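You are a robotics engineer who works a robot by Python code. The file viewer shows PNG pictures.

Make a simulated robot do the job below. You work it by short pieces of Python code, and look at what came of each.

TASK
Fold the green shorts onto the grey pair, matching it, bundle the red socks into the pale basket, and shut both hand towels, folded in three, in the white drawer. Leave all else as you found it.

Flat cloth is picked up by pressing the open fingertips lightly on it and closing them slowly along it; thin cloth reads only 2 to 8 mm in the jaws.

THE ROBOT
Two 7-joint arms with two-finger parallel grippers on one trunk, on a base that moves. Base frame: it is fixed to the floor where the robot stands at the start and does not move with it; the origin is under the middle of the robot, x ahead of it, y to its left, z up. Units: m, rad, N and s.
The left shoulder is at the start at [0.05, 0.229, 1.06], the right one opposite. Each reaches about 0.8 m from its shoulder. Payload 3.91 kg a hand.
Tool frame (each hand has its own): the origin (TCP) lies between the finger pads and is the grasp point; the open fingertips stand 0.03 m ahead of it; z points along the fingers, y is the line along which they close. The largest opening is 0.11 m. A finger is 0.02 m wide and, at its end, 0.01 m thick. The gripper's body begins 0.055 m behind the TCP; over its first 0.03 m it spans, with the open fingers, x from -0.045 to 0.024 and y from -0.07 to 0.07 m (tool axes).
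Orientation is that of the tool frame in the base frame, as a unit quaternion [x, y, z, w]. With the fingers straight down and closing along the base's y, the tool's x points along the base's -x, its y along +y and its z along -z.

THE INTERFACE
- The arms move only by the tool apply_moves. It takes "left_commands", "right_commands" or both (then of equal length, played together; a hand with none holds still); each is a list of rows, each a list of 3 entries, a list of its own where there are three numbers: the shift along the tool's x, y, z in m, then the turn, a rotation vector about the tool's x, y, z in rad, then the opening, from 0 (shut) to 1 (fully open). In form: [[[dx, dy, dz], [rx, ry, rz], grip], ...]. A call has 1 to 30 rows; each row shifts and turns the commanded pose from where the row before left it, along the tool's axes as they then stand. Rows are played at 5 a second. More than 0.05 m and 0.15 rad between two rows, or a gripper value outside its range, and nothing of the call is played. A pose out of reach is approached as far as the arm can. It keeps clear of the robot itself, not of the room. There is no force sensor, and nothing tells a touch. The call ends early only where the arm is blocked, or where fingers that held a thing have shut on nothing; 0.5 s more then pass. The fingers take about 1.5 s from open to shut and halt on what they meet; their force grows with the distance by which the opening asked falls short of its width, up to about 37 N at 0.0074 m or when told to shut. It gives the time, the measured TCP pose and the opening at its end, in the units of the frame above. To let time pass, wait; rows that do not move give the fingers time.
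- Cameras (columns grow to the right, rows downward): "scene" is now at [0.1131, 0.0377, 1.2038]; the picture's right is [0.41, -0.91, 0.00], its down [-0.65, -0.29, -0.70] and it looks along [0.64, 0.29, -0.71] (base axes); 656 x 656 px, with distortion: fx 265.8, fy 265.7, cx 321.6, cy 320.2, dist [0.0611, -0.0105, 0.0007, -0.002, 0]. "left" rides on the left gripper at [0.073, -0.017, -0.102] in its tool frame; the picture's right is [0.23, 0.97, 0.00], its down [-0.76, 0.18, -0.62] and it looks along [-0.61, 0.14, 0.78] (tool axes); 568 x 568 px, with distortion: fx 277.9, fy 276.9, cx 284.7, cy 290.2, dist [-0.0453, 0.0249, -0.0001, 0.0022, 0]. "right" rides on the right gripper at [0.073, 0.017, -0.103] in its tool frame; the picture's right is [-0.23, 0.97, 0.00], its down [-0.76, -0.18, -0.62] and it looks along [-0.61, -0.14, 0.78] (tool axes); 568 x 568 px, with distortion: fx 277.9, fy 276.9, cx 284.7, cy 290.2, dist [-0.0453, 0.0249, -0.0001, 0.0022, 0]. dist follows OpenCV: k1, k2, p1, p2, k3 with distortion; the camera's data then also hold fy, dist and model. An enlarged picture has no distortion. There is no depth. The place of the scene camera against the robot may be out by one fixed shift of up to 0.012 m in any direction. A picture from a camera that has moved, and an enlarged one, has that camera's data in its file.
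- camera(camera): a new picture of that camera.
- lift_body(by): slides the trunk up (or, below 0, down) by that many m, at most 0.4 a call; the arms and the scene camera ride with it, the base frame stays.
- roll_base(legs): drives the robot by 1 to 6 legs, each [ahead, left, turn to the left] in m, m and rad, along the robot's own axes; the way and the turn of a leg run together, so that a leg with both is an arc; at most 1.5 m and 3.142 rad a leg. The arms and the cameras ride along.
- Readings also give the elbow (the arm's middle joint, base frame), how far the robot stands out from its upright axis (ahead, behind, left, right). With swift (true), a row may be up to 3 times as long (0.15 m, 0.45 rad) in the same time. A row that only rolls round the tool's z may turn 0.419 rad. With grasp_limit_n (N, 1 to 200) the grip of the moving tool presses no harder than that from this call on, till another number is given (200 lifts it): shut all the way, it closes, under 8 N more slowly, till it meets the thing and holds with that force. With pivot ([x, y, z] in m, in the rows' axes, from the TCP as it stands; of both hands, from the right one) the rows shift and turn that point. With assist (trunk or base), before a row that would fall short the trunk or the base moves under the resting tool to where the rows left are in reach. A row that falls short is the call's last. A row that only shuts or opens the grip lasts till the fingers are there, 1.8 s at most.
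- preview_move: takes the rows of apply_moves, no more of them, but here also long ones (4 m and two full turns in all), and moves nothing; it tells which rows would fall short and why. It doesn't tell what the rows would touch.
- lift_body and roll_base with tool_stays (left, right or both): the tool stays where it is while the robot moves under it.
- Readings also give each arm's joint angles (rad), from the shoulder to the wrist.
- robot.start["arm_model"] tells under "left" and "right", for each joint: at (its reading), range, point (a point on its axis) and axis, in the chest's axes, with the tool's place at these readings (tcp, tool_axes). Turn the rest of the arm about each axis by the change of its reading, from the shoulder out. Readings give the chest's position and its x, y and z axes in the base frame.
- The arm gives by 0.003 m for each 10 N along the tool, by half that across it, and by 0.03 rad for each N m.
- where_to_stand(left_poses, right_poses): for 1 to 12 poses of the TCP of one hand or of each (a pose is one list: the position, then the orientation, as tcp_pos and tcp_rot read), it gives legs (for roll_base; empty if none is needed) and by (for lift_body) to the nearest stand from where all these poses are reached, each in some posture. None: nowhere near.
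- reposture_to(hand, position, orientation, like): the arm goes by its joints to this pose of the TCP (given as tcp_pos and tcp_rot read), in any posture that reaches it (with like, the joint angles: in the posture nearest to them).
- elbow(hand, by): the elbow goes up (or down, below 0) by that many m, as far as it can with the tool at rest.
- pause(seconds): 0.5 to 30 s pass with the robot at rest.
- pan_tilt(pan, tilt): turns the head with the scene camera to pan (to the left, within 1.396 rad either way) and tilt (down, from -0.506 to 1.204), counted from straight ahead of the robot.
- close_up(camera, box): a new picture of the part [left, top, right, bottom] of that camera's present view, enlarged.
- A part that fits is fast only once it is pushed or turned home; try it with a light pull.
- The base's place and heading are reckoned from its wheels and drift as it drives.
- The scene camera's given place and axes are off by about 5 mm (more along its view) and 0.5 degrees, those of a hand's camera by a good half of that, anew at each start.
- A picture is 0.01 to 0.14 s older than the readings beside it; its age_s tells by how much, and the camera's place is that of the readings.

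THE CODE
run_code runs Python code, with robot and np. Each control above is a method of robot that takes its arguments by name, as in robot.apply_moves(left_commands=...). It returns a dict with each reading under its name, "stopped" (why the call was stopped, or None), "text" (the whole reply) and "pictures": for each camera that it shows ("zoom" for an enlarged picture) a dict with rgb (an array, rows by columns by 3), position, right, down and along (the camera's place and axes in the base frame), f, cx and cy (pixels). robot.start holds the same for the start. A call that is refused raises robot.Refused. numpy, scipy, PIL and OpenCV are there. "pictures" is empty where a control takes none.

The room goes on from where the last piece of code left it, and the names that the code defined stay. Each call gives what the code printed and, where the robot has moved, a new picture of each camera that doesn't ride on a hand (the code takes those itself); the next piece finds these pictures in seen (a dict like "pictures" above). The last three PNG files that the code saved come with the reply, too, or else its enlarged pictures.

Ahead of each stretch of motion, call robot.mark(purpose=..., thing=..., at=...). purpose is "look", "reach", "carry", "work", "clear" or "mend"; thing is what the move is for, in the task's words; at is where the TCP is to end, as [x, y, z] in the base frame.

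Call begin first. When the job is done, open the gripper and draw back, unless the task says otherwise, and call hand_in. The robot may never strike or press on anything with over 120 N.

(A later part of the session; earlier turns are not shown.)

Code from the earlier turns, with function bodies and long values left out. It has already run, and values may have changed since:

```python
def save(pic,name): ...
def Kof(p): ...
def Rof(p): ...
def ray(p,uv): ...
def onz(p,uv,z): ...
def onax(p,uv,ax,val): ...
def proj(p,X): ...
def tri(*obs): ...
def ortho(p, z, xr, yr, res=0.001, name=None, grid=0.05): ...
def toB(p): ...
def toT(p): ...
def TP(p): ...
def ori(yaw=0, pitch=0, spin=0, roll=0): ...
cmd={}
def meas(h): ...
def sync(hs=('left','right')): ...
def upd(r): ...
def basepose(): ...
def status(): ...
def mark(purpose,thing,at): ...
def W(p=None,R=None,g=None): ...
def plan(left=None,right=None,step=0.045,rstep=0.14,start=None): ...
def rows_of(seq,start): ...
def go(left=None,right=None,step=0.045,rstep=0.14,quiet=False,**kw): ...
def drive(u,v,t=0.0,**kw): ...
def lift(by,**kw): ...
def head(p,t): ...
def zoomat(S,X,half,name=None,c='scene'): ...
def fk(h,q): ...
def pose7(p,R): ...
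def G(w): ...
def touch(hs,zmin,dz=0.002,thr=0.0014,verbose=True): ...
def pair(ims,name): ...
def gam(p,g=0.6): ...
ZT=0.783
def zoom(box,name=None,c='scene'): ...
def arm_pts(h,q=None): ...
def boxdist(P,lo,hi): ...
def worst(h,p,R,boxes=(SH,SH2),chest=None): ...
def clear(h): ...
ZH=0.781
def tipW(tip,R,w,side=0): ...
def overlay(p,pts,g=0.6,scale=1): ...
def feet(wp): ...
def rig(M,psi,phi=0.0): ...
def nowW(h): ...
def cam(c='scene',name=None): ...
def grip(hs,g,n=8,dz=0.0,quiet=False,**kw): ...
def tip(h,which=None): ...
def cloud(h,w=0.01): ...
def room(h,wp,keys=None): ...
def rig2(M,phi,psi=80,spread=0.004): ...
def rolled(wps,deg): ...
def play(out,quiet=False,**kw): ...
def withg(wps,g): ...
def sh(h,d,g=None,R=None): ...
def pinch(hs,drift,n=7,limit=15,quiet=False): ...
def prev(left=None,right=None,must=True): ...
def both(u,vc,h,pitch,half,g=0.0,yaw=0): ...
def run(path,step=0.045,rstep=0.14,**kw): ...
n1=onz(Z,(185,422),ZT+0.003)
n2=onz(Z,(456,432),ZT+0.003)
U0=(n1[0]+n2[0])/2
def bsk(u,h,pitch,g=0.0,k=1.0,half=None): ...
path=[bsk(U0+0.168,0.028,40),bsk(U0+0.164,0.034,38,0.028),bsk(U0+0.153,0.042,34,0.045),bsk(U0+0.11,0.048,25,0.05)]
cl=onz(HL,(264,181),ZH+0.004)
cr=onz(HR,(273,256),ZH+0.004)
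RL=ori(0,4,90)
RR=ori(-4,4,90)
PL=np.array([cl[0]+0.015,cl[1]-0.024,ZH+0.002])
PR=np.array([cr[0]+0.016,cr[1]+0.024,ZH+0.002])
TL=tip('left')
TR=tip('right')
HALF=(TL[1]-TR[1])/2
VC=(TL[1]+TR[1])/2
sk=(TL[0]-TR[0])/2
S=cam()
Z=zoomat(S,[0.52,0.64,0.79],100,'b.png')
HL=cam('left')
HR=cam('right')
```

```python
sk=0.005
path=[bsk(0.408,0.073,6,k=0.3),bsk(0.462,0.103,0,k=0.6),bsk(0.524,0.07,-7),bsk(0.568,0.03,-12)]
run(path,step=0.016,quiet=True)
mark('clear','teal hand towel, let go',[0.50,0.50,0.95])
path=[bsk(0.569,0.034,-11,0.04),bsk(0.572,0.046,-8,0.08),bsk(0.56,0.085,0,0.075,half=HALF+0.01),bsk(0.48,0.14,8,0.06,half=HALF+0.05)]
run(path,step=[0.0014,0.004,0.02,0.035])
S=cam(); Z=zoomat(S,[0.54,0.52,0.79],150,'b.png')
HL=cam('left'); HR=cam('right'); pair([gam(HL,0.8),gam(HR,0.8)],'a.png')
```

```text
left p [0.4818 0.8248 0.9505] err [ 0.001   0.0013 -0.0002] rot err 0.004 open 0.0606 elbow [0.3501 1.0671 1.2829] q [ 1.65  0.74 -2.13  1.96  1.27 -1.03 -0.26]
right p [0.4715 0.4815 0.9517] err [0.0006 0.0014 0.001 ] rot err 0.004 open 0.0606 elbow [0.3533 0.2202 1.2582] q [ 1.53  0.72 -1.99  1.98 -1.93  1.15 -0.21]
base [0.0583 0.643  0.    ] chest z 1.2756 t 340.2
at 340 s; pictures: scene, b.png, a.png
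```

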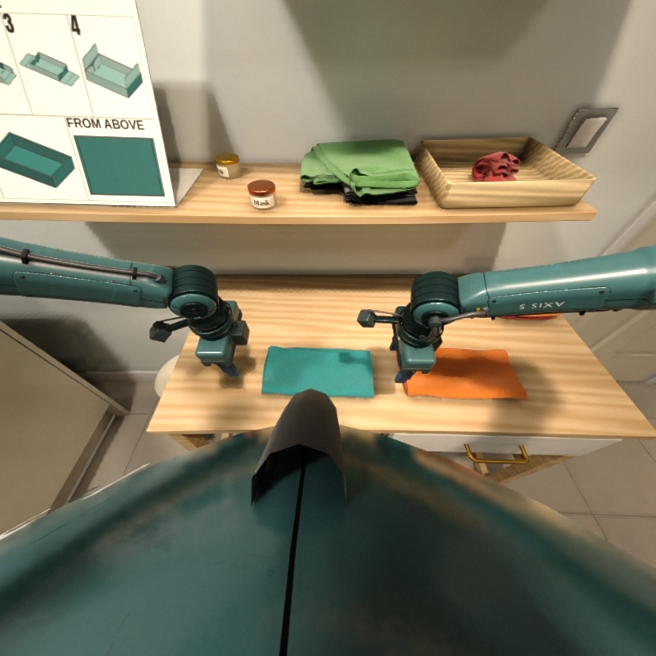

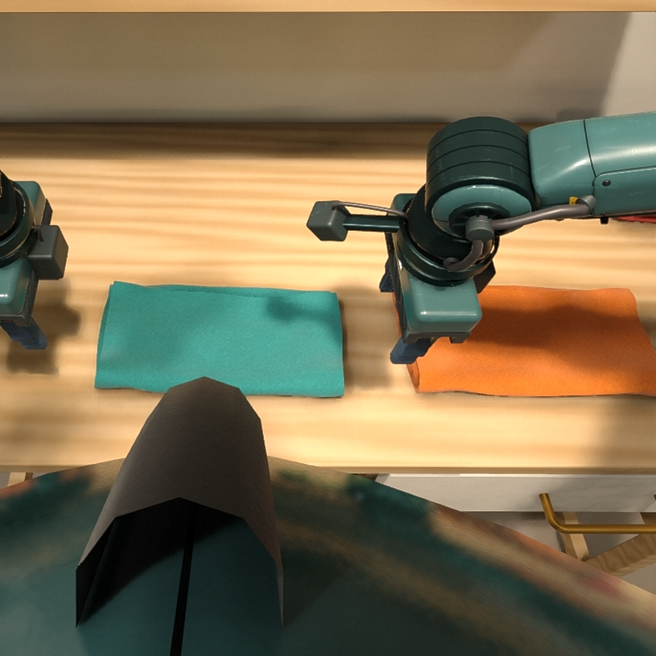

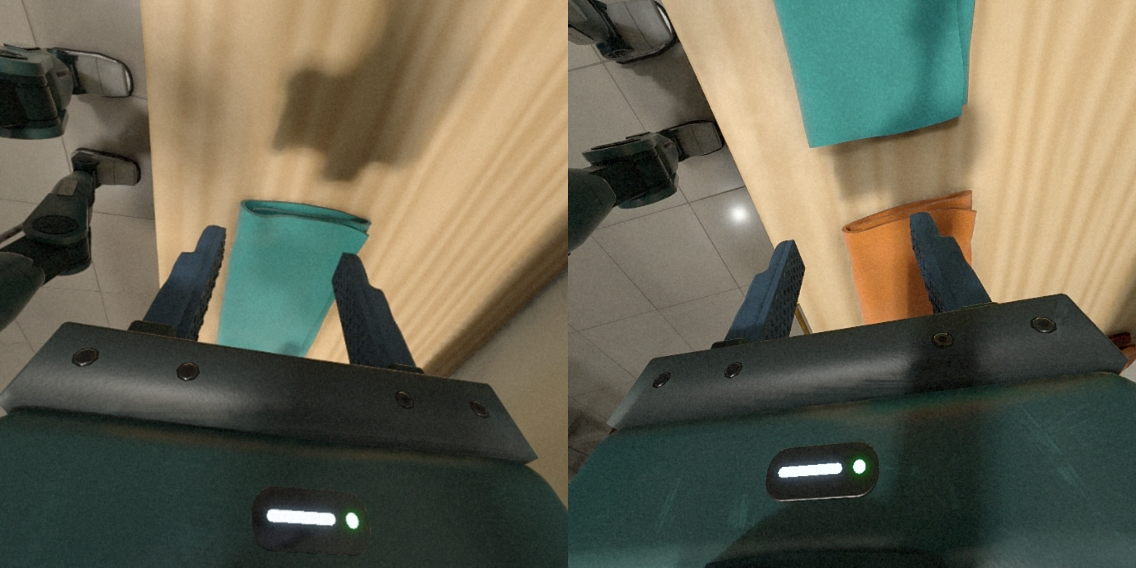

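```python
Sp=S; Zh0=zoomat(S,[0.355,0.229,0.695],45)
mark('reach','white drawer, handle',[0.34,0.23,0.705])
drive(-0.07,0.64,0.0)
status()
S=cam(); Zh=zoomat(S,[0.355,0.229,0.695],45); pair([Zh0['rgb'],Zh['rgb']],'a.png')
Zb=zoom([150,380,600,560],'b.png')
```

```text
left p [0.3517 0.8218 0.9508] err [0. 0. 0.] rot err 0.000 open 0.0606 elbow [0.2205 1.0641 1.283 ] q [ 1.65  0.74 -2.13  1.96  1.27 -1.03 -0.26]
right p [0.3415 0.4786 0.9518] err [0. 0. 0.] rot err 0.000 open 0.0606 elbow [0.2248 0.2181 1.2581] q [ 1.53  0.72 -1.99  1.98 -1.93  1.15 -0.21]
base [-0.0698  0.6367 -0.004 ] chest z 1.2756 t 341.8
at 342 s; pictures: scene, a.png, b.png
```

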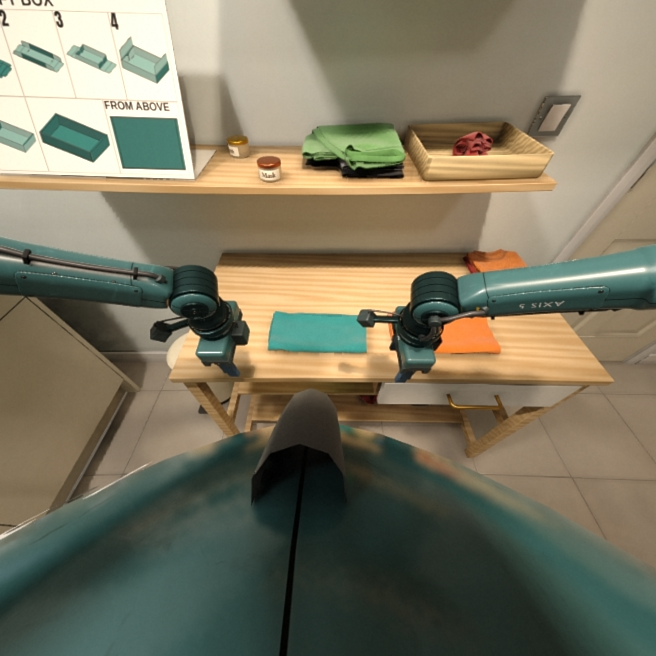

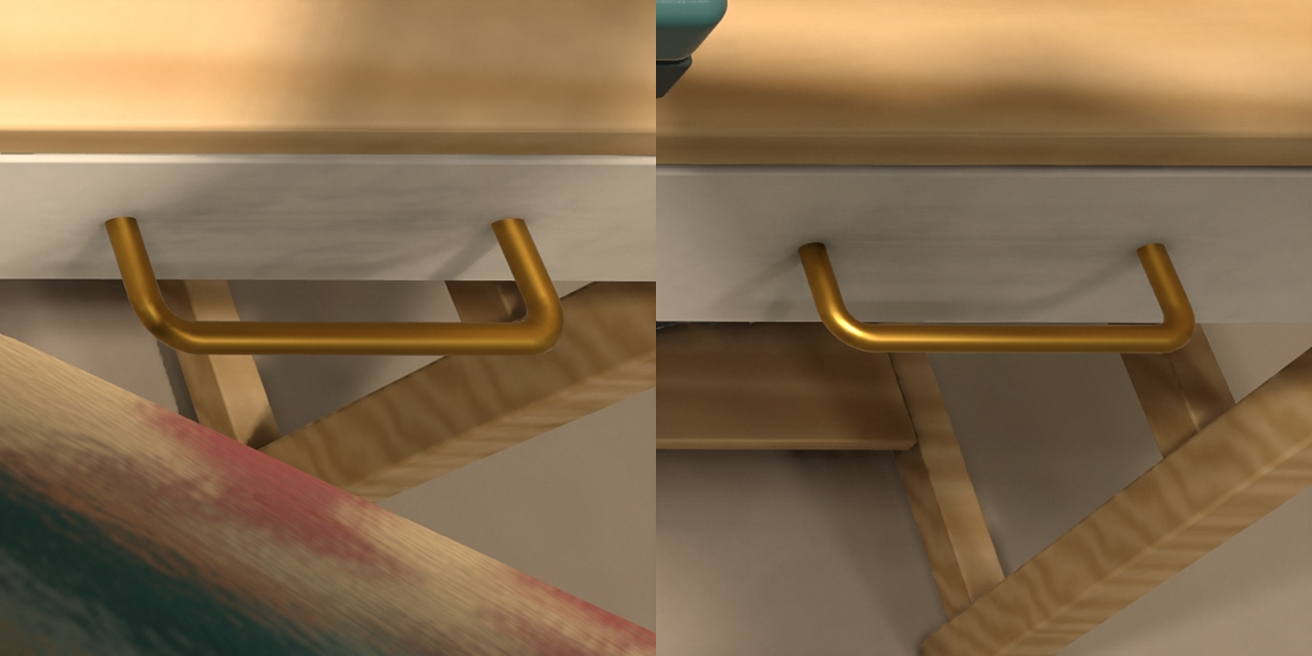

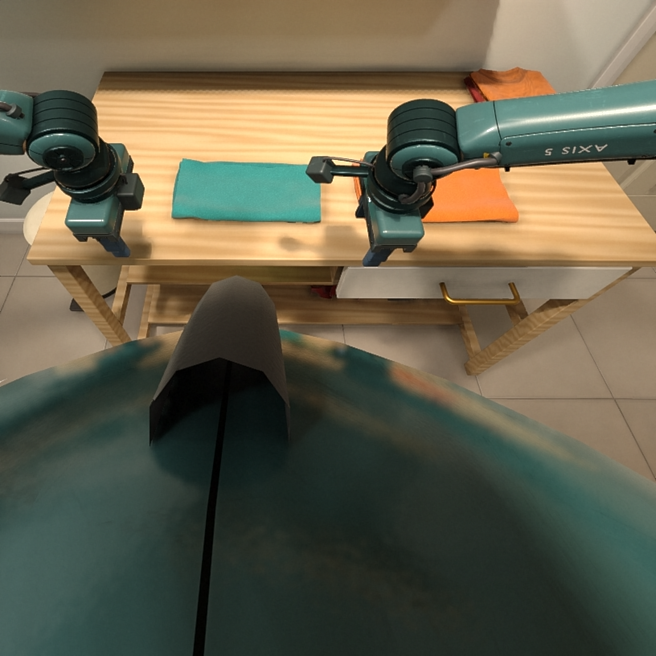

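```python
print('roots',tri((Zh0,(120,220)),(Zh,(812-656,246))),tri((Zh0,(508,222)),(Zh,(1151-656,247))))
print('bar',tri((Zh0,(165,328)),(Zh,(845-656,328))),tri((Zh0,(545,335)),(Zh,(1178-656,335))))
print('front top',onax(Zh,(330,168),0,0.392),'bottom',onax(Zh,(330,322),0,0.392),'table edge',onz(Zh,(330,135),ZT))
Rh=ori(0,50,90)
BAR=np.array([0.35,0.23,0.69])
def hW(bar,g,back=0.0,R=Rh): return W(np.array(bar)-R.apply([0,0,0.008+back]),R,G(g))
Rr=[W([0.29,0.30,0.83],ori(0,35,90),G(0.045)),hW(BAR,0.036,0.06),hW(BAR,0.036),hW(BAR-[0.12,0,0],0),hW(BAR-[0.24,0,0],0)]
prev(None,Rr,must=False)
```

```text
roots (array([0.3896, 0.2854, 0.6953]), [0.001, 0.001]) (array([0.3885, 0.1559, 0.6966]), [0.001, 0.001])
bar (array([0.3552, 0.2847, 0.6988]), [0.0006, 0.0006]) (array([0.354 , 0.1597, 0.6952]), [0.0009, 0.0009])
front top [0.392  0.2408 0.7533] bottom [0.392  0.1855 0.6214] table edge [0.389  0.2543 0.783 ]
every row is in reach
at 342 s; pictures: scene
```

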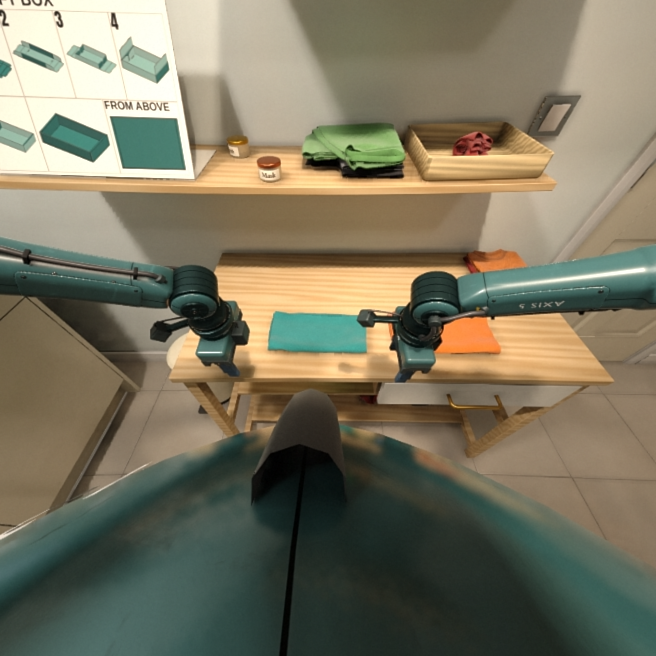

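```python
Rh=ori(0,55,90); BAR=np.array([0.349,0.219,0.696])
def hW(bar,g,back=0.0,R=None):
    R=R or Rh; return W(np.array(bar)-R.apply([0,0,0.012+back]),R,G(g))
Rr=[W([0.285,0.31,0.84],ori(0,35,90),G(0.045)),hW(BAR,0.036,0.05)]
prev(None,Rr+[hW(BAR,0.036),hW(BAR-[0.12,0,0],0),hW(BAR-[0.24,0,0],0)])
go(None,Rr,step=0.035)
HR=cam('right')
line=[[BAR+[0,-0.06,0],BAR+[0,0.06,0]]]
pair([overlay(HR,line+feet(hW(BAR,0.036)),0.7,2)],'a.png')
```

```text
every row is in reach
left p [0.3514 0.8219 0.9505] err [-0.0003  0.0001 -0.0003] rot err 0.000 open 0.0606 elbow [0.2196 1.0641 1.2829] q [ 1.65  0.74 -2.13  1.96  1.27 -1.03 -0.26]
right p [0.2981 0.2187 0.7314] err [-0.0002 -0.0003 -0.0002] rot err 0.002 open 0.0357 elbow [-0.0895  0.2299  1.032 ] q [-0.35  0.63 -0.18  1.34 -2.46 -0.03 -1.6 ]
base [-0.0716  0.6389 -0.001 ] chest z 1.2755 t 347.0
at 347 s; pictures: scene, a.png
```

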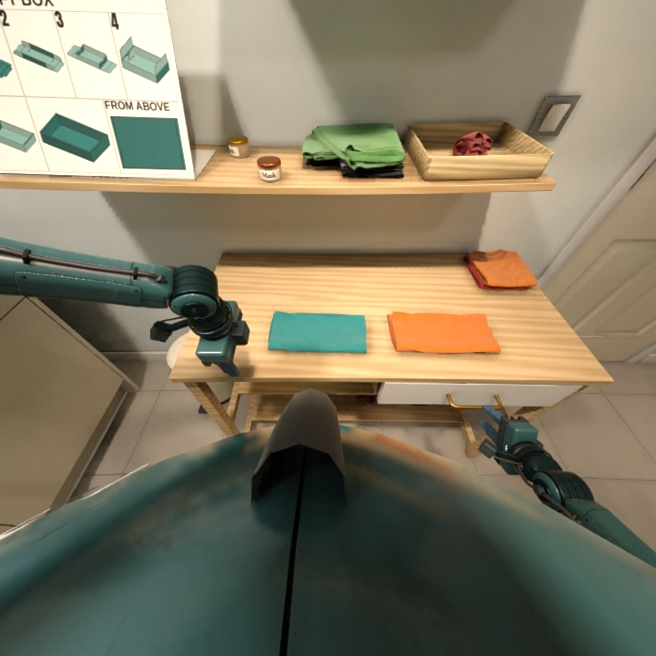

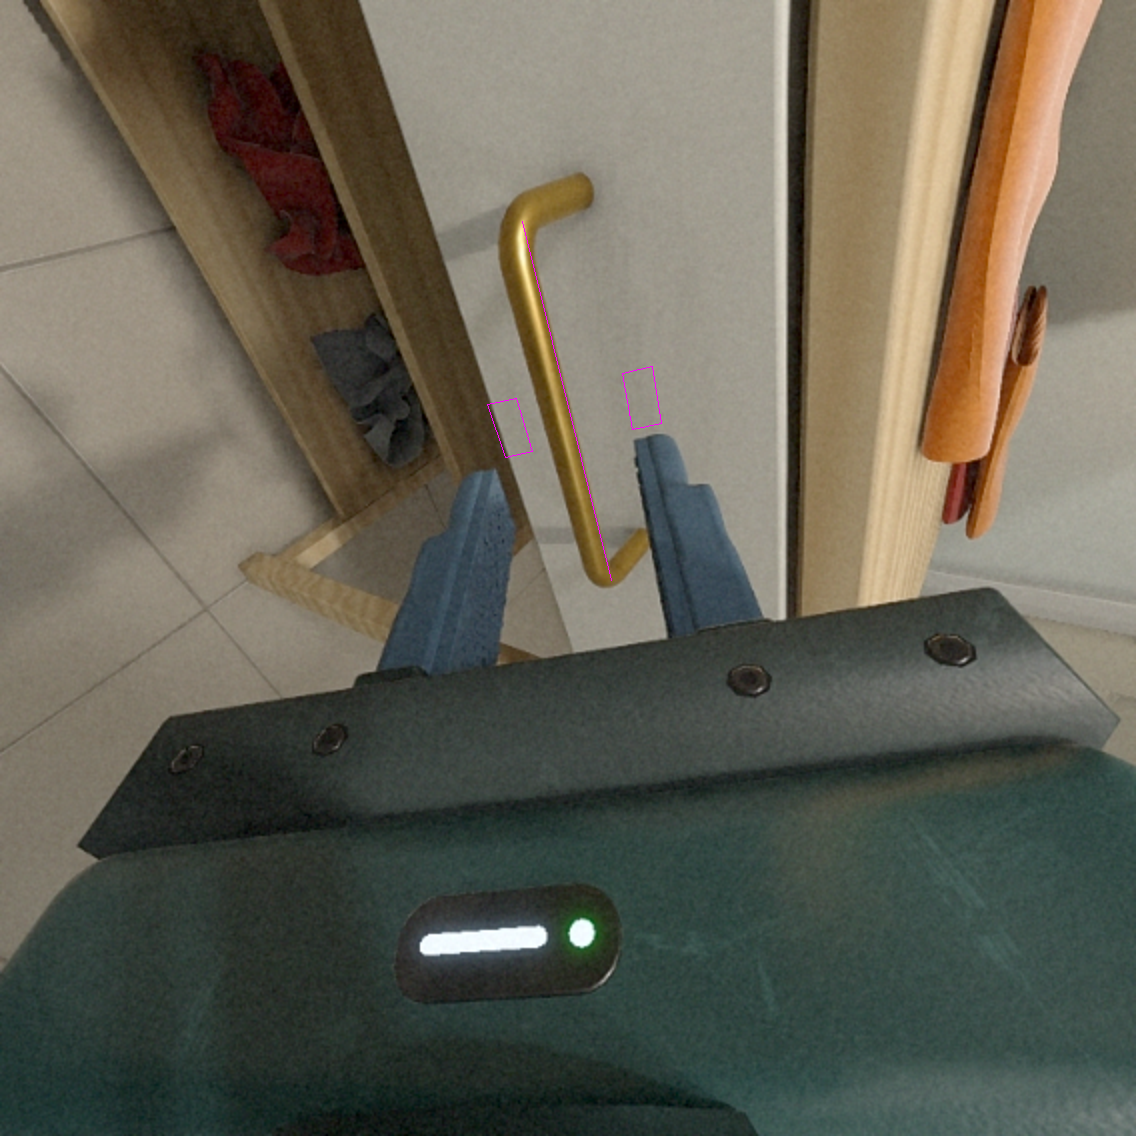

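```python
Zlow=zoom([70,10,250,250],'b.png','right')
BAR=BAR+[-0.0017,0,-0.0025]
go(None,[hW(BAR,0.034)],step=0.015,quiet=True)
mark('work','white drawer, pull it open',hW(BAR-[0.23,0,0],0)[0])
play({'right':[(cmd['right'][0],cmd['right'][1],0.0)]},grasp_limit_n=200)
go(None,[hW(BAR-[0.012,0,0],0),hW(BAR-[0.05,0,0],0)],step=[0.004,0.01])
HR=cam('right'); pair([gam(HR,0.7)],'a.png')
```

```text
left p [0.3515 0.8218 0.9504] err [-0.0002  0.     -0.0004] rot err 0.000 open 0.0606 elbow [0.2196 1.0641 1.2829] q [ 1.65  0.74 -2.13  1.96  1.27 -1.03 -0.26]
right p [0.3376 0.2185 0.7006] err [ 0.0002 -0.0005  0.0002] rot err 0.007 open 0.0096 elbow [-0.0321  0.2322  1.0209] q [-0.12  0.63 -0.39  1.09 -2.44 -0.12 -1.55]
base [-0.0716  0.6389 -0.001 ] chest z 1.2755 t 349.0
left p [0.3519 0.8217 0.9503] err [ 0.0002 -0.0001 -0.0005] rot err 0.003 open 0.0606 elbow [0.2196 1.0641 1.2829] q [ 1.65  0.74 -2.13  1.96  1.27 -1.03 -0.26]
right p [0.2901 0.2188 0.7003] err [ 0.0027 -0.0002 -0.0001] rot err 0.009 open 0.0096 elbow [-0.0724  0.2294  1.027 ] q [-0.28  0.64 -0.3   1.19 -2.43 -0.16 -1.59]
base [-0.0716  0.6388 -0.001 ] chest z 1.2754 t 350.8
at 351 s; pictures: scene, b.png, a.png
```

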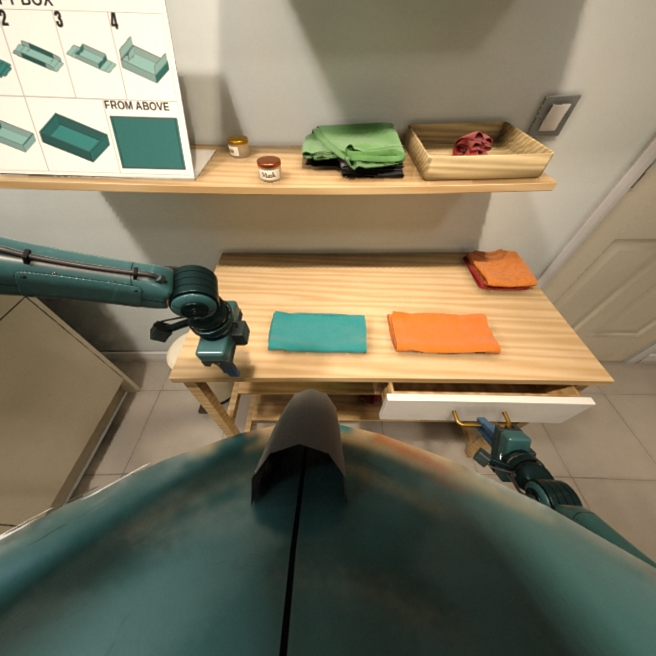

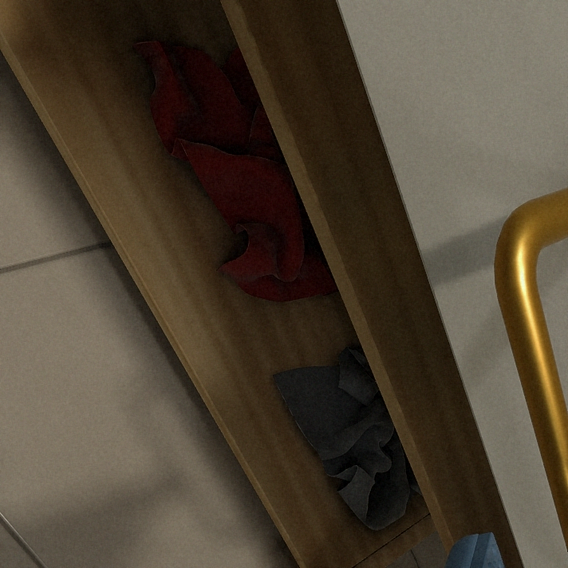

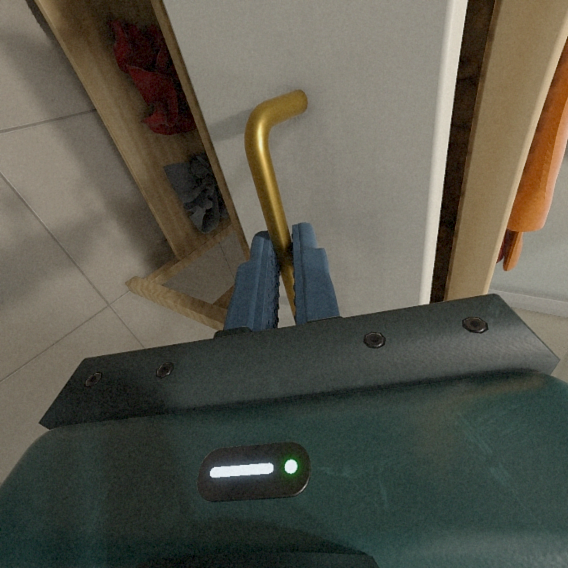

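```python
go(None,[hW(BAR-[0.18,0,0],0)],step=0.016)
if abs(meas('right')[0][0]-cmd['right'][0][0])<0.005:
    go(None,[hW(BAR-[0.225,0,0],0)],step=0.008)
S=cam(); Z=zoom([350,330,656,600],'b.png')
HR=cam('right'); pair([gam(HR,0.7)],'a.png')
```

```text
left p [0.3517 0.8217 0.9504] err [-0.     -0.0001 -0.0004] rot err 0.000 open 0.0606 elbow [0.2196 1.0641 1.2829] q [ 1.65  0.74 -2.13  1.96  1.27 -1.03 -0.26]
right p [0.1606 0.2188 0.6998] err [ 0.0032 -0.0002 -0.0006] rot err 0.011 open 0.0096 elbow [-0.153   0.2236  1.0638] q [-0.64  0.65 -0.22  1.32 -2.41 -0.36 -1.63]
base [-0.0716  0.6388 -0.001 ] chest z 1.2754 t 353.0
left p [0.3518 0.8217 0.9503] err [ 0.0001 -0.0001 -0.0005] rot err 0.000 open 0.0606 elbow [0.2196 1.0641 1.2829] q [ 1.65  0.74 -2.13  1.96  1.27 -1.03 -0.26]
right p [0.1163 0.2188 0.6998] err [ 0.0038 -0.0002 -0.0006] rot err 0.011 open 0.0096 elbow [-0.1721  0.2231  1.078 ] q [-0.73  0.66 -0.23  1.32 -2.41 -0.46 -1.62]
base [-0.0716  0.6388 -0.001 ] chest z 1.2754 t 354.6
at 355 s; pictures: scene, b.png, a.png
```

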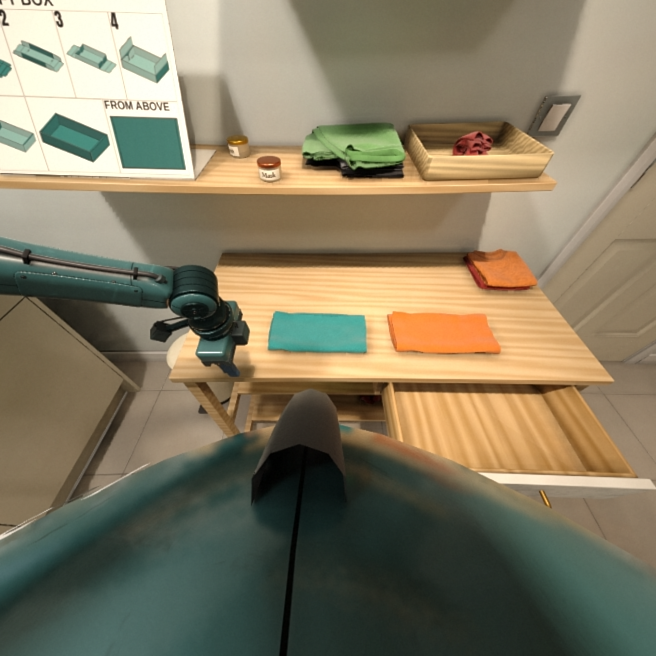

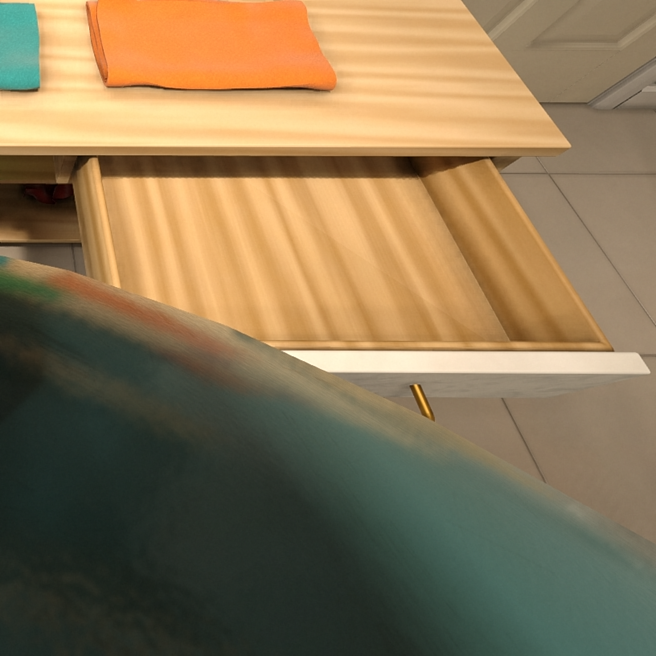

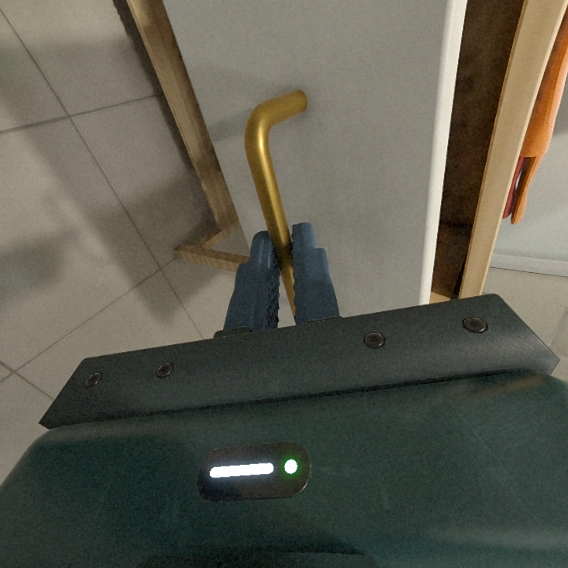

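```python
print('front top outer',onax(Z,(500,373),0,0.168),'corner',onax(Z,(650,373),0,0.168))
for zt in (0.735,0.745):
    a1=onz(Z,(484,160),zt); a2=onz(Z,(598,342),zt); print(zt,'right inner top',a1,a2,'floor',onax(Z,(425,182),1,a1[1]),onax(Z,(510,338),1,a2[1]),'left inner top',onz(Z,(97,160),zt),onz(Z,(118,285),zt))
Zt=zoomat(S,[0.54,0.655,0.79],70,'b.png')
ortho(Zt,ZT+0.008,(0.42,0.66),(0.48,0.83),res=0.0005,name='a.png',grid=0.02)
```

```text
front top outer [0.168  0.1085 0.7495] corner [ 0.168  -0.0339  0.7491]
0.735 right inner top [ 0.3971 -0.023   0.735 ] [ 0.1977 -0.0177  0.735 ] floor [ 0.4172 -0.023   0.6345] [ 0.2246 -0.0177  0.6354] left inner top [0.3974 0.447  0.735 ] [0.2523 0.4501 0.735 ]
0.745 right inner top [ 0.3919 -0.0131  0.745 ] [ 0.1954 -0.0078  0.745 ] floor [ 0.4116 -0.0131  0.646 ] [ 0.2219 -0.0078  0.6469] left inner top [0.3921 0.4499 0.745 ] [0.2492 0.453  0.745 ]
at 355 s; pictures: b.png, a.png
```

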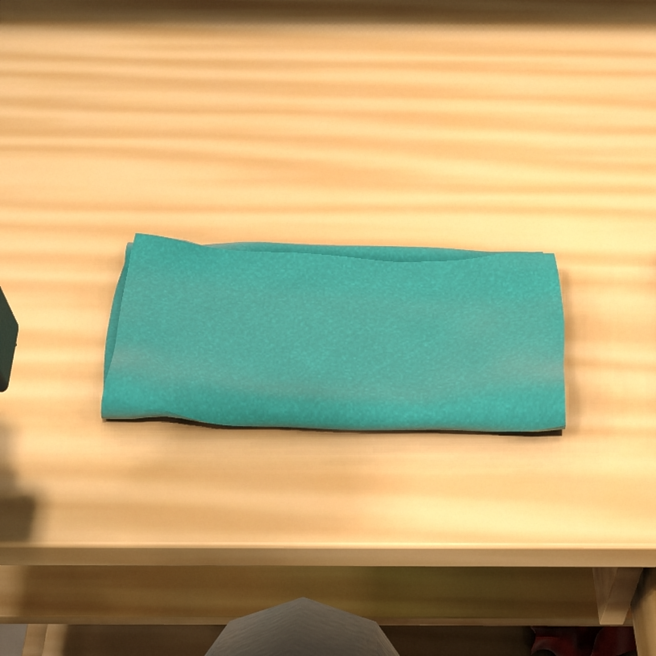

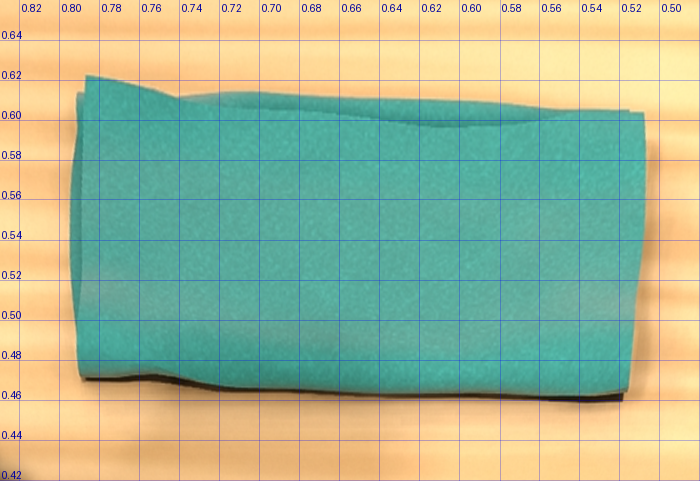

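```python
BO=BAR-[0.221,0,0]
mark('clear','white drawer, let the handle go',hW(BO,0.036,0.05)[0])
RL=ori(0,22,180,roll=-7); RR=ori(0,22,180,roll=7)
PL=np.array([0.545,0.793+0.006-0.017,ZH+0.008]); PR=np.array([0.538,0.510-0.003+0.017,ZH+0.008])
Rr=[hW(BO,0.034,0.001),hW(BO,0.036,0.05),W([0.14,0.24,0.86],ori(0,45,95),G(0.045)),W([0.36,0.40,0.90],ori(0,28,140),G(0.058)),tipW(PR+[0,0,0.04],RR,0.058)]
L=[None,None,W([0.40,0.82,0.93],ori(0,12,115)),W([0.47,0.80,0.89],ori(0,18,150),G(0.058)),tipW(PL+[0,0,0.04],RL,0.058)]
out=plan(L,Rr,step=0.045); print(len(out['left']))
prev(L,Rr)
go(None,Rr[:2],step=[0.0012,0.02],quiet=True)
mark('reach','teal hand towel, folded',PR+[0,0,0.03])
run(list(zip(L[2:],Rr[2:])),step=0.04)
HL=cam('left'); HR=cam('right')
pair([overlay(HL,feet(tipW(PL,RL,0.058)),0.8),overlay(HR,feet(tipW(PR,RR,0.058)),0.8)],'a.png')
```

```text
20
right hand would fall short: row 4, 5 (row 4: joint 5 at its end (1 is at the shoulder); short by 0.136 m and 0.419 rad; another posture of the arm reaches the last pose; with assist the robot looks for a place from which the rows are in reach)
Traceback (most recent call last):
  File "code111", line 8, in <module>
    prev(L,Rr)
    ~~~~^^^^^^
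  File "code65", line 4, in prev
    if must and 'every row is in reach' not in r['text']: raise RuntimeError('not in reach')
                                                          ^^^^^^^^^^^^^^^^^^^^^^^^^^^^^^^^^^
RuntimeError: not in reach
at 355 s; pictures: scene
```

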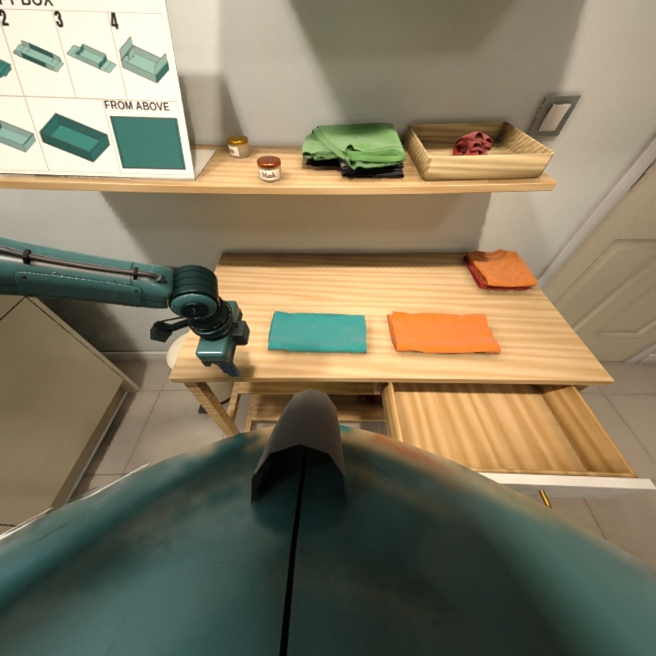

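```python
def pv(L,Rr,step=0.045):
    out=plan(L,Rr,step); hs=list(out); n=len(out[hs[0]]); k=int(np.ceil(n/30))
    idx=sorted(set(list(range(k-1,n,k))+[n-1]))[-30:]
    return robot.preview_move(**{h+'_commands':rows_of([out[h][i] for i in idx],cmd[h]) for h in out})['text'][:170],n
base=[hW(BO,0.034,0.001),hW(BO,0.036,0.05)]; end=tipW(PR+[0,0,0.04],RR,0.058)
C={'a':[W([0.09,0.22,0.83],ori(0,15,90)),W([0.33,0.36,0.88],ori(0,10,130))],
   'b':[W([0.10,0.22,0.84],ori(0,30,90)),W([0.30,0.28,0.88],ori(0,15,110)),W([0.44,0.44,0.88],ori(0,15,150))],
   'c':[W([0.10,0.22,0.84],ori(0,50,90)),W([0.32,0.22,0.87],ori(0,30,90)),W([0.44,0.40,0.88],ori(0,18,140))],
   'd':[W([0.10,0.24,0.84],ori(0,25,90,roll=15)),W([0.33,0.38,0.88],ori(0,15,130,roll=15))],
   'e':[W([0.10,0.22,0.84],ori(0,25,90,roll=-15)),W([0.33,0.36,0.88],ori(0,15,130,roll=0))]}
for k,v in C.items(): print(k,pv(None,base+v+[end]))
```

```text
a ('every row is in reach', 22)
b ('every row is in reach', 22)
c ('right hand would fall short: row 11 (row 11: joint 3, 7 at its end (1 is at the shoulder); short by 0.04 m and 0.07 rad; another posture of the arm reaches the last pose;', 24)
d ('every row is in reach', 22)
e ('every row is in reach', 22)
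at 355 s; pictures: scene
```

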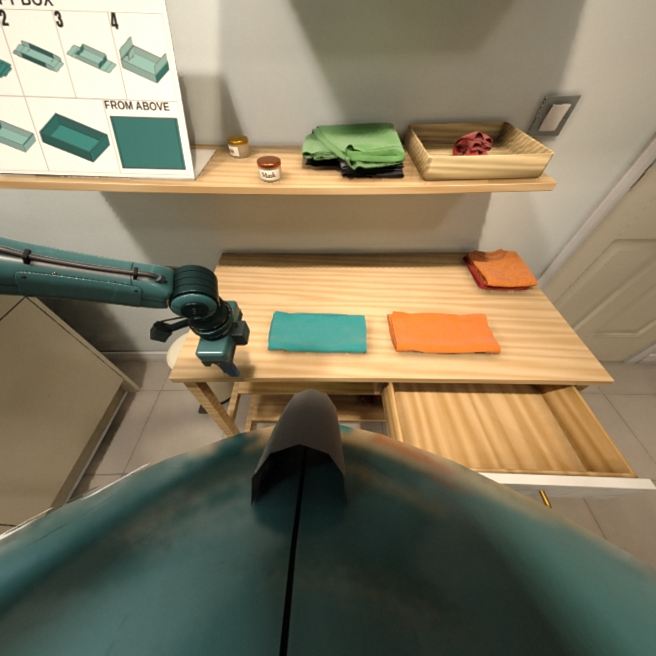

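```python
mark('clear','white drawer, let the handle go',hW(BO,0.036,0.05)[0])
go(None,base,step=[0.0012,0.02],quiet=True)
mark('reach','teal hand towel, folded',PR+[0,0,0.03])
Rr=[W([0.085,0.22,0.83],ori(0,15,90),G(0.045)),W([0.33,0.36,0.885],ori(0,10,130),G(0.058)),end]
L=[W([0.37,0.82,0.945],ori(0,10,105)),W([0.45,0.80,0.91],ori(0,16,145),G(0.058)),tipW(PL+[0,0,0.04],RL,0.058)]
run(list(zip(L,Rr)),step=0.04)
HL=cam('left'); HR=cam('right')
pair([overlay(HL,feet(tipW(PL,RL,0.058)),0.8),overlay(HR,feet(tipW(PR,RR,0.058)),0.8)],'a.png')
```

```text
left p [0.5337 0.785  0.856 ] err [-0.0001 -0.0004 -0.0006] rot err 0.002 open 0.0576 elbow [0.2692 0.9548 1.2073] q [ 1.38  0.34 -2.13  1.07  1.41 -0.59 -2.16]
right p [0.5275 0.521  0.856 ] err [ 0.0007  0.0004 -0.0006] rot err 0.008 open 0.0564 elbow [0.1961 0.3528 1.06  ] q [ 0.74  0.23 -0.83  1.08 -2.6   1.15  0.61]
base [-0.0716  0.6389 -0.001 ] chest z 1.2749 t 360.8
at 361 s; pictures: scene, a.png
```

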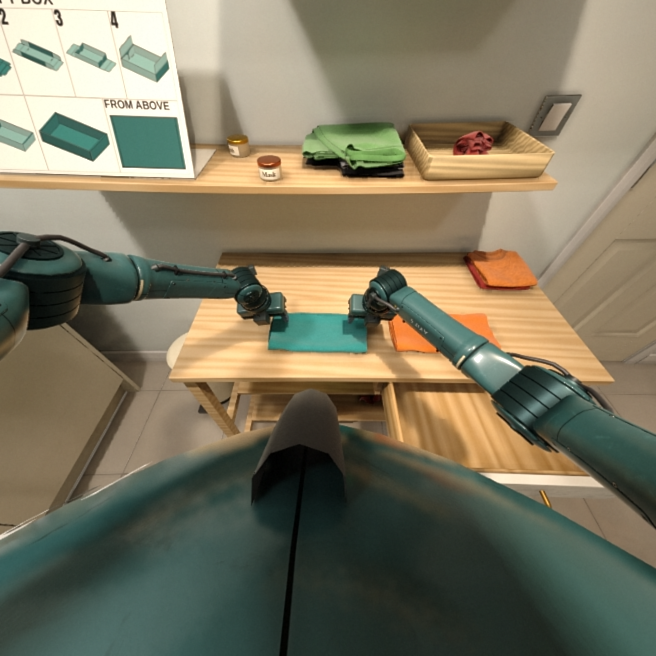

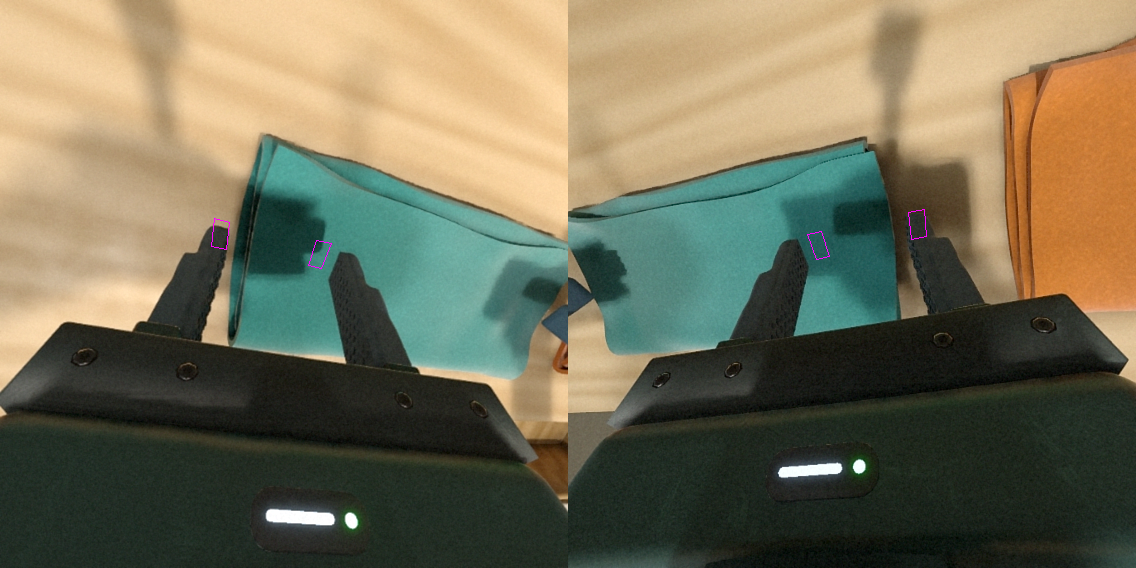

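```python
status()
S=cam('scene','s.png')
a=cam('left','l.png'); b=cam('right','r.png')
print(PL,PR,tip('left'),tip('right'))
```

```text
left p [0.5337 0.785  0.856 ] err [-0.0001 -0.0004 -0.0006] rot err 0.002 open 0.0576 elbow [0.2692 0.9548 1.2073] q [ 1.38  0.34 -2.13  1.07  1.41 -0.59 -2.16]
right p [0.5275 0.521  0.856 ] err [ 0.0007  0.0004 -0.0006] rot err 0.008 open 0.0564 elbow [0.1961 0.3528 1.06  ] q [ 0.74  0.23 -0.83  1.08 -2.6   1.15  0.61]
base [-0.0716  0.6389 -0.001 ] chest z 1.2749 t 360.8
[0.545 0.782 0.789] [0.538 0.524 0.789] [0.5449 0.7816 0.8284] [0.5387 0.5242 0.8283]
at 361 s; pictures: s.png, l.png, r.png
```

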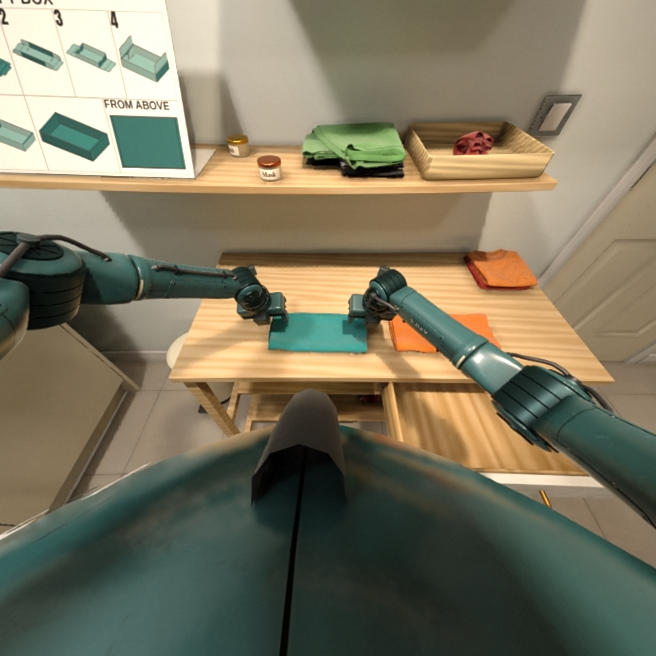

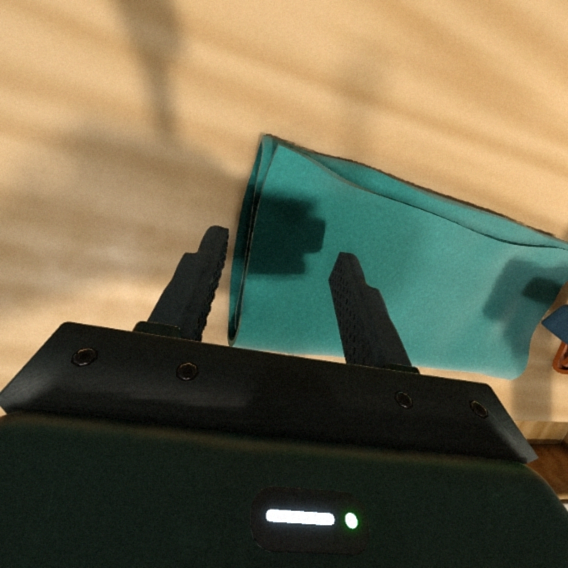

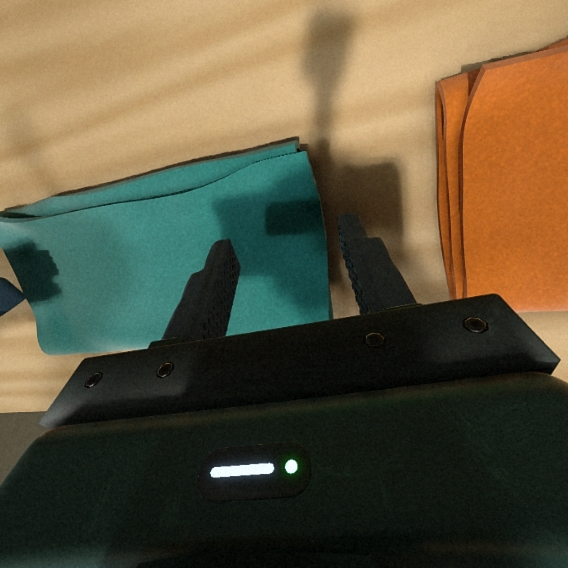

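```python
PL=np.array([0.545,0.785,ZH+0.009]); PR=np.array([0.538,0.524,ZH+0.009])
mark('reach','teal hand towel',tipW(PL,RL,0.058)['p'] if isinstance(tipW(PL,RL,0.058),dict) else PL)
go([tipW(PL,RL,0.058)],[tipW(PR,RR,0.058)])
status()
touch(['left','right'],0.80,dz=0.003,thr=0.0006)
print(tip('left'),tip('right'))
a=cam('left'); b=cam('right')
pair([a['rgb'],b['rgb']],'p.png')
```

```text
left p [0.533  0.7883 0.8185] err [-0.0007 -0.0001  0.0009] rot err 0.004 open 0.0579 elbow [0.2652 0.9423 1.1769] q [ 1.27  0.3  -2.11  0.94  1.43 -0.54 -2.23]
right p [0.5273 0.5207 0.8165] err [ 0.0005  0.0001 -0.0011] rot err 0.005 open 0.0564 elbow [0.1941 0.3661 1.0549] q [ 0.73  0.19 -0.85  0.94 -2.6   1.02  0.58]
base [-0.0716  0.6388 -0.001 ] chest z 1.2751 t 362.1
left p [0.533  0.7883 0.8185] err [-0.0007 -0.0001  0.0009] rot err 0.004 open 0.0579 elbow [0.2652 0.9423 1.1769] q [ 1.27  0.3  -2.11  0.94  1.43 -0.54 -2.23]
right p [0.5273 0.5207 0.8165] err [ 0.0005  0.0001 -0.0011] rot err 0.005 open 0.0564 elbow [0.1941 0.3661 1.0549] q [ 0.73  0.19 -0.85  0.94 -2.6   1.02  0.58]
base [-0.0716  0.6388 -0.001 ] chest z 1.2751 t 362.1
left 0.8146 0.0038 | right 0.8146 0.0007 | 
[0.5443 0.7848 0.7908] [0.5385 0.524  0.7877]
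at 363 s; pictures: scene, p.png
```

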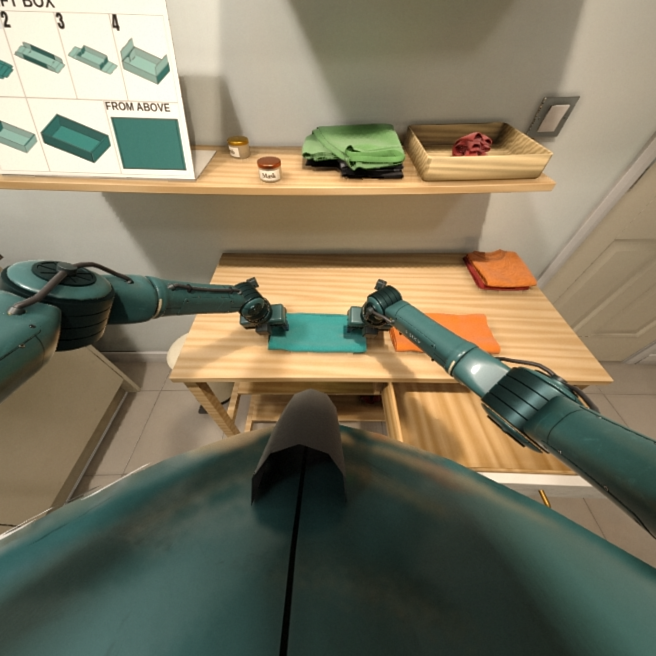

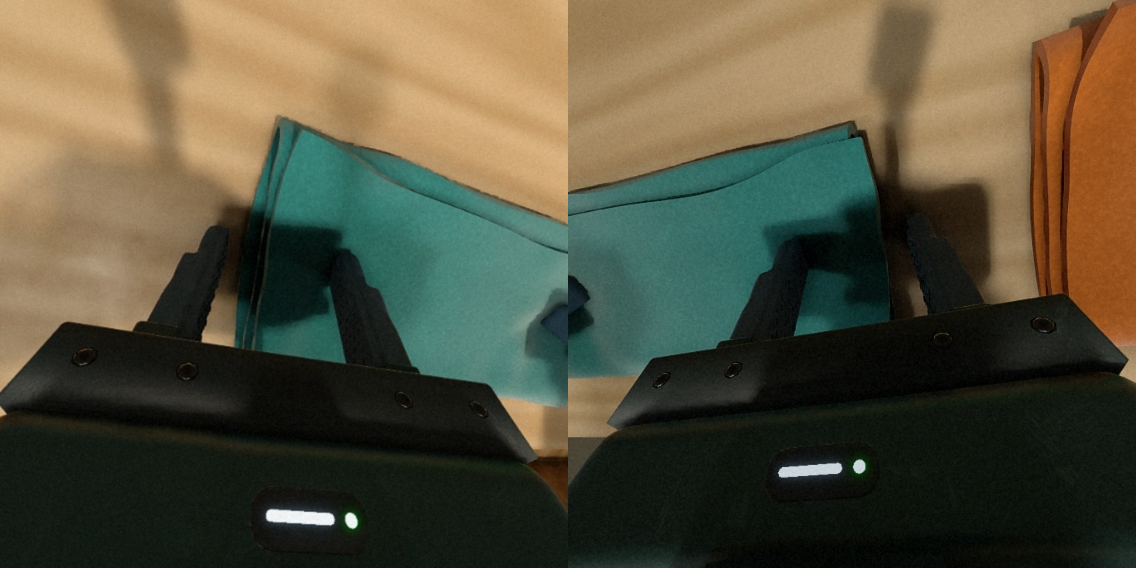

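```python
za=zoom([150,160,390,400],c='left'); zb=zoom([180,150,420,390],c='right')
pair([gam(za['rgb'],0.6),gam(zb['rgb'],0.6)],'p.png')
for h in ['left','right']:
    print(h,[tip(h,w) for w in (1,-1)])
```

```text
Traceback (most recent call last):
  File "code116", line 2, in <module>
    pair([gam(za['rgb'],0.6),gam(zb['rgb'],0.6)],'p.png')
          ~~~^^^^^^^^^^^^^^^
  File "code20", line 13, in gam
    def gam(p,g=0.6): return (255*(p['rgb']/255.)**g).astype(np.uint8)
                                   ~^^^^^^^
IndexError: only integers, slices (`:`), ellipsis (`...`), numpy.newaxis (`None`) and integer or boolean arrays are valid indices
at 363 s; pictures: 581_zoom.png, 582_zoom.png
```

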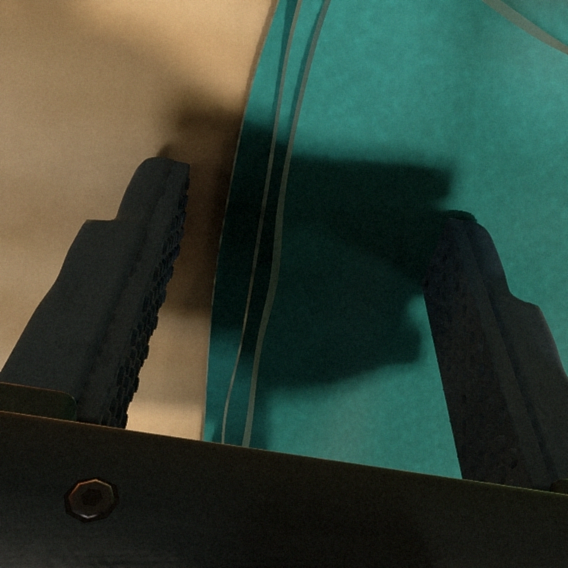

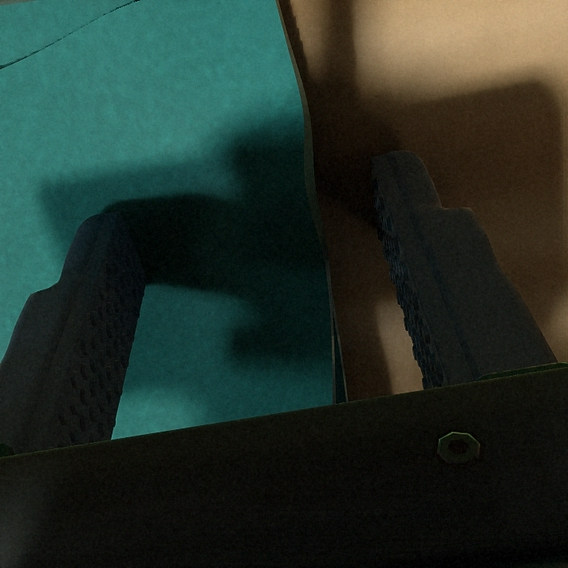

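```python
mark('work','teal hand towel',meas('left')[0] if isinstance(meas('left'),tuple) else PL)
pinch(['left','right'],{'left':[0,-0.009,0.001],'right':[0,0.009,0]},n=7,limit=18)
r=robot.pause(seconds=0.6)
status()
a=cam('left'); b=cam('right')
pair([gam(a),gam(b)],'p.png')
```

```text
left p [0.5332 0.7752 0.8193] err [-0.0005 -0.0042  0.0037] rot err 0.010 open 0.0099 elbow [0.2656 0.934  1.1749] q [ 1.26  0.27 -2.1   0.92  1.42 -0.55 -2.22]
right p [0.5274 0.5317 0.8177] err [0.0007 0.0021 0.0031] rot err 0.009 open 0.0093 elbow [0.1986 0.3708 1.059 ] q [ 0.75  0.18 -0.89  0.92 -2.58  1.    0.6 ]
base [-0.0716  0.6388 -0.001 ] chest z 1.2758 t 366.0
left p [0.5332 0.7752 0.8193] err [-0.0005 -0.0042  0.0037] rot err 0.010 open 0.0099 elbow [0.2656 0.934  1.1749] q [ 1.26  0.27 -2.1   0.92  1.42 -0.55 -2.22]
right p [0.5274 0.5317 0.8177] err [0.0007 0.0021 0.0031] rot err 0.009 open 0.0093 elbow [0.1986 0.3708 1.059 ] q [ 0.75  0.18 -0.89  0.92 -2.58  1.    0.6 ]
base [-0.0716  0.6388 -0.001 ] chest z 1.2758 t 366.0
at 367 s; pictures: scene, p.png
```

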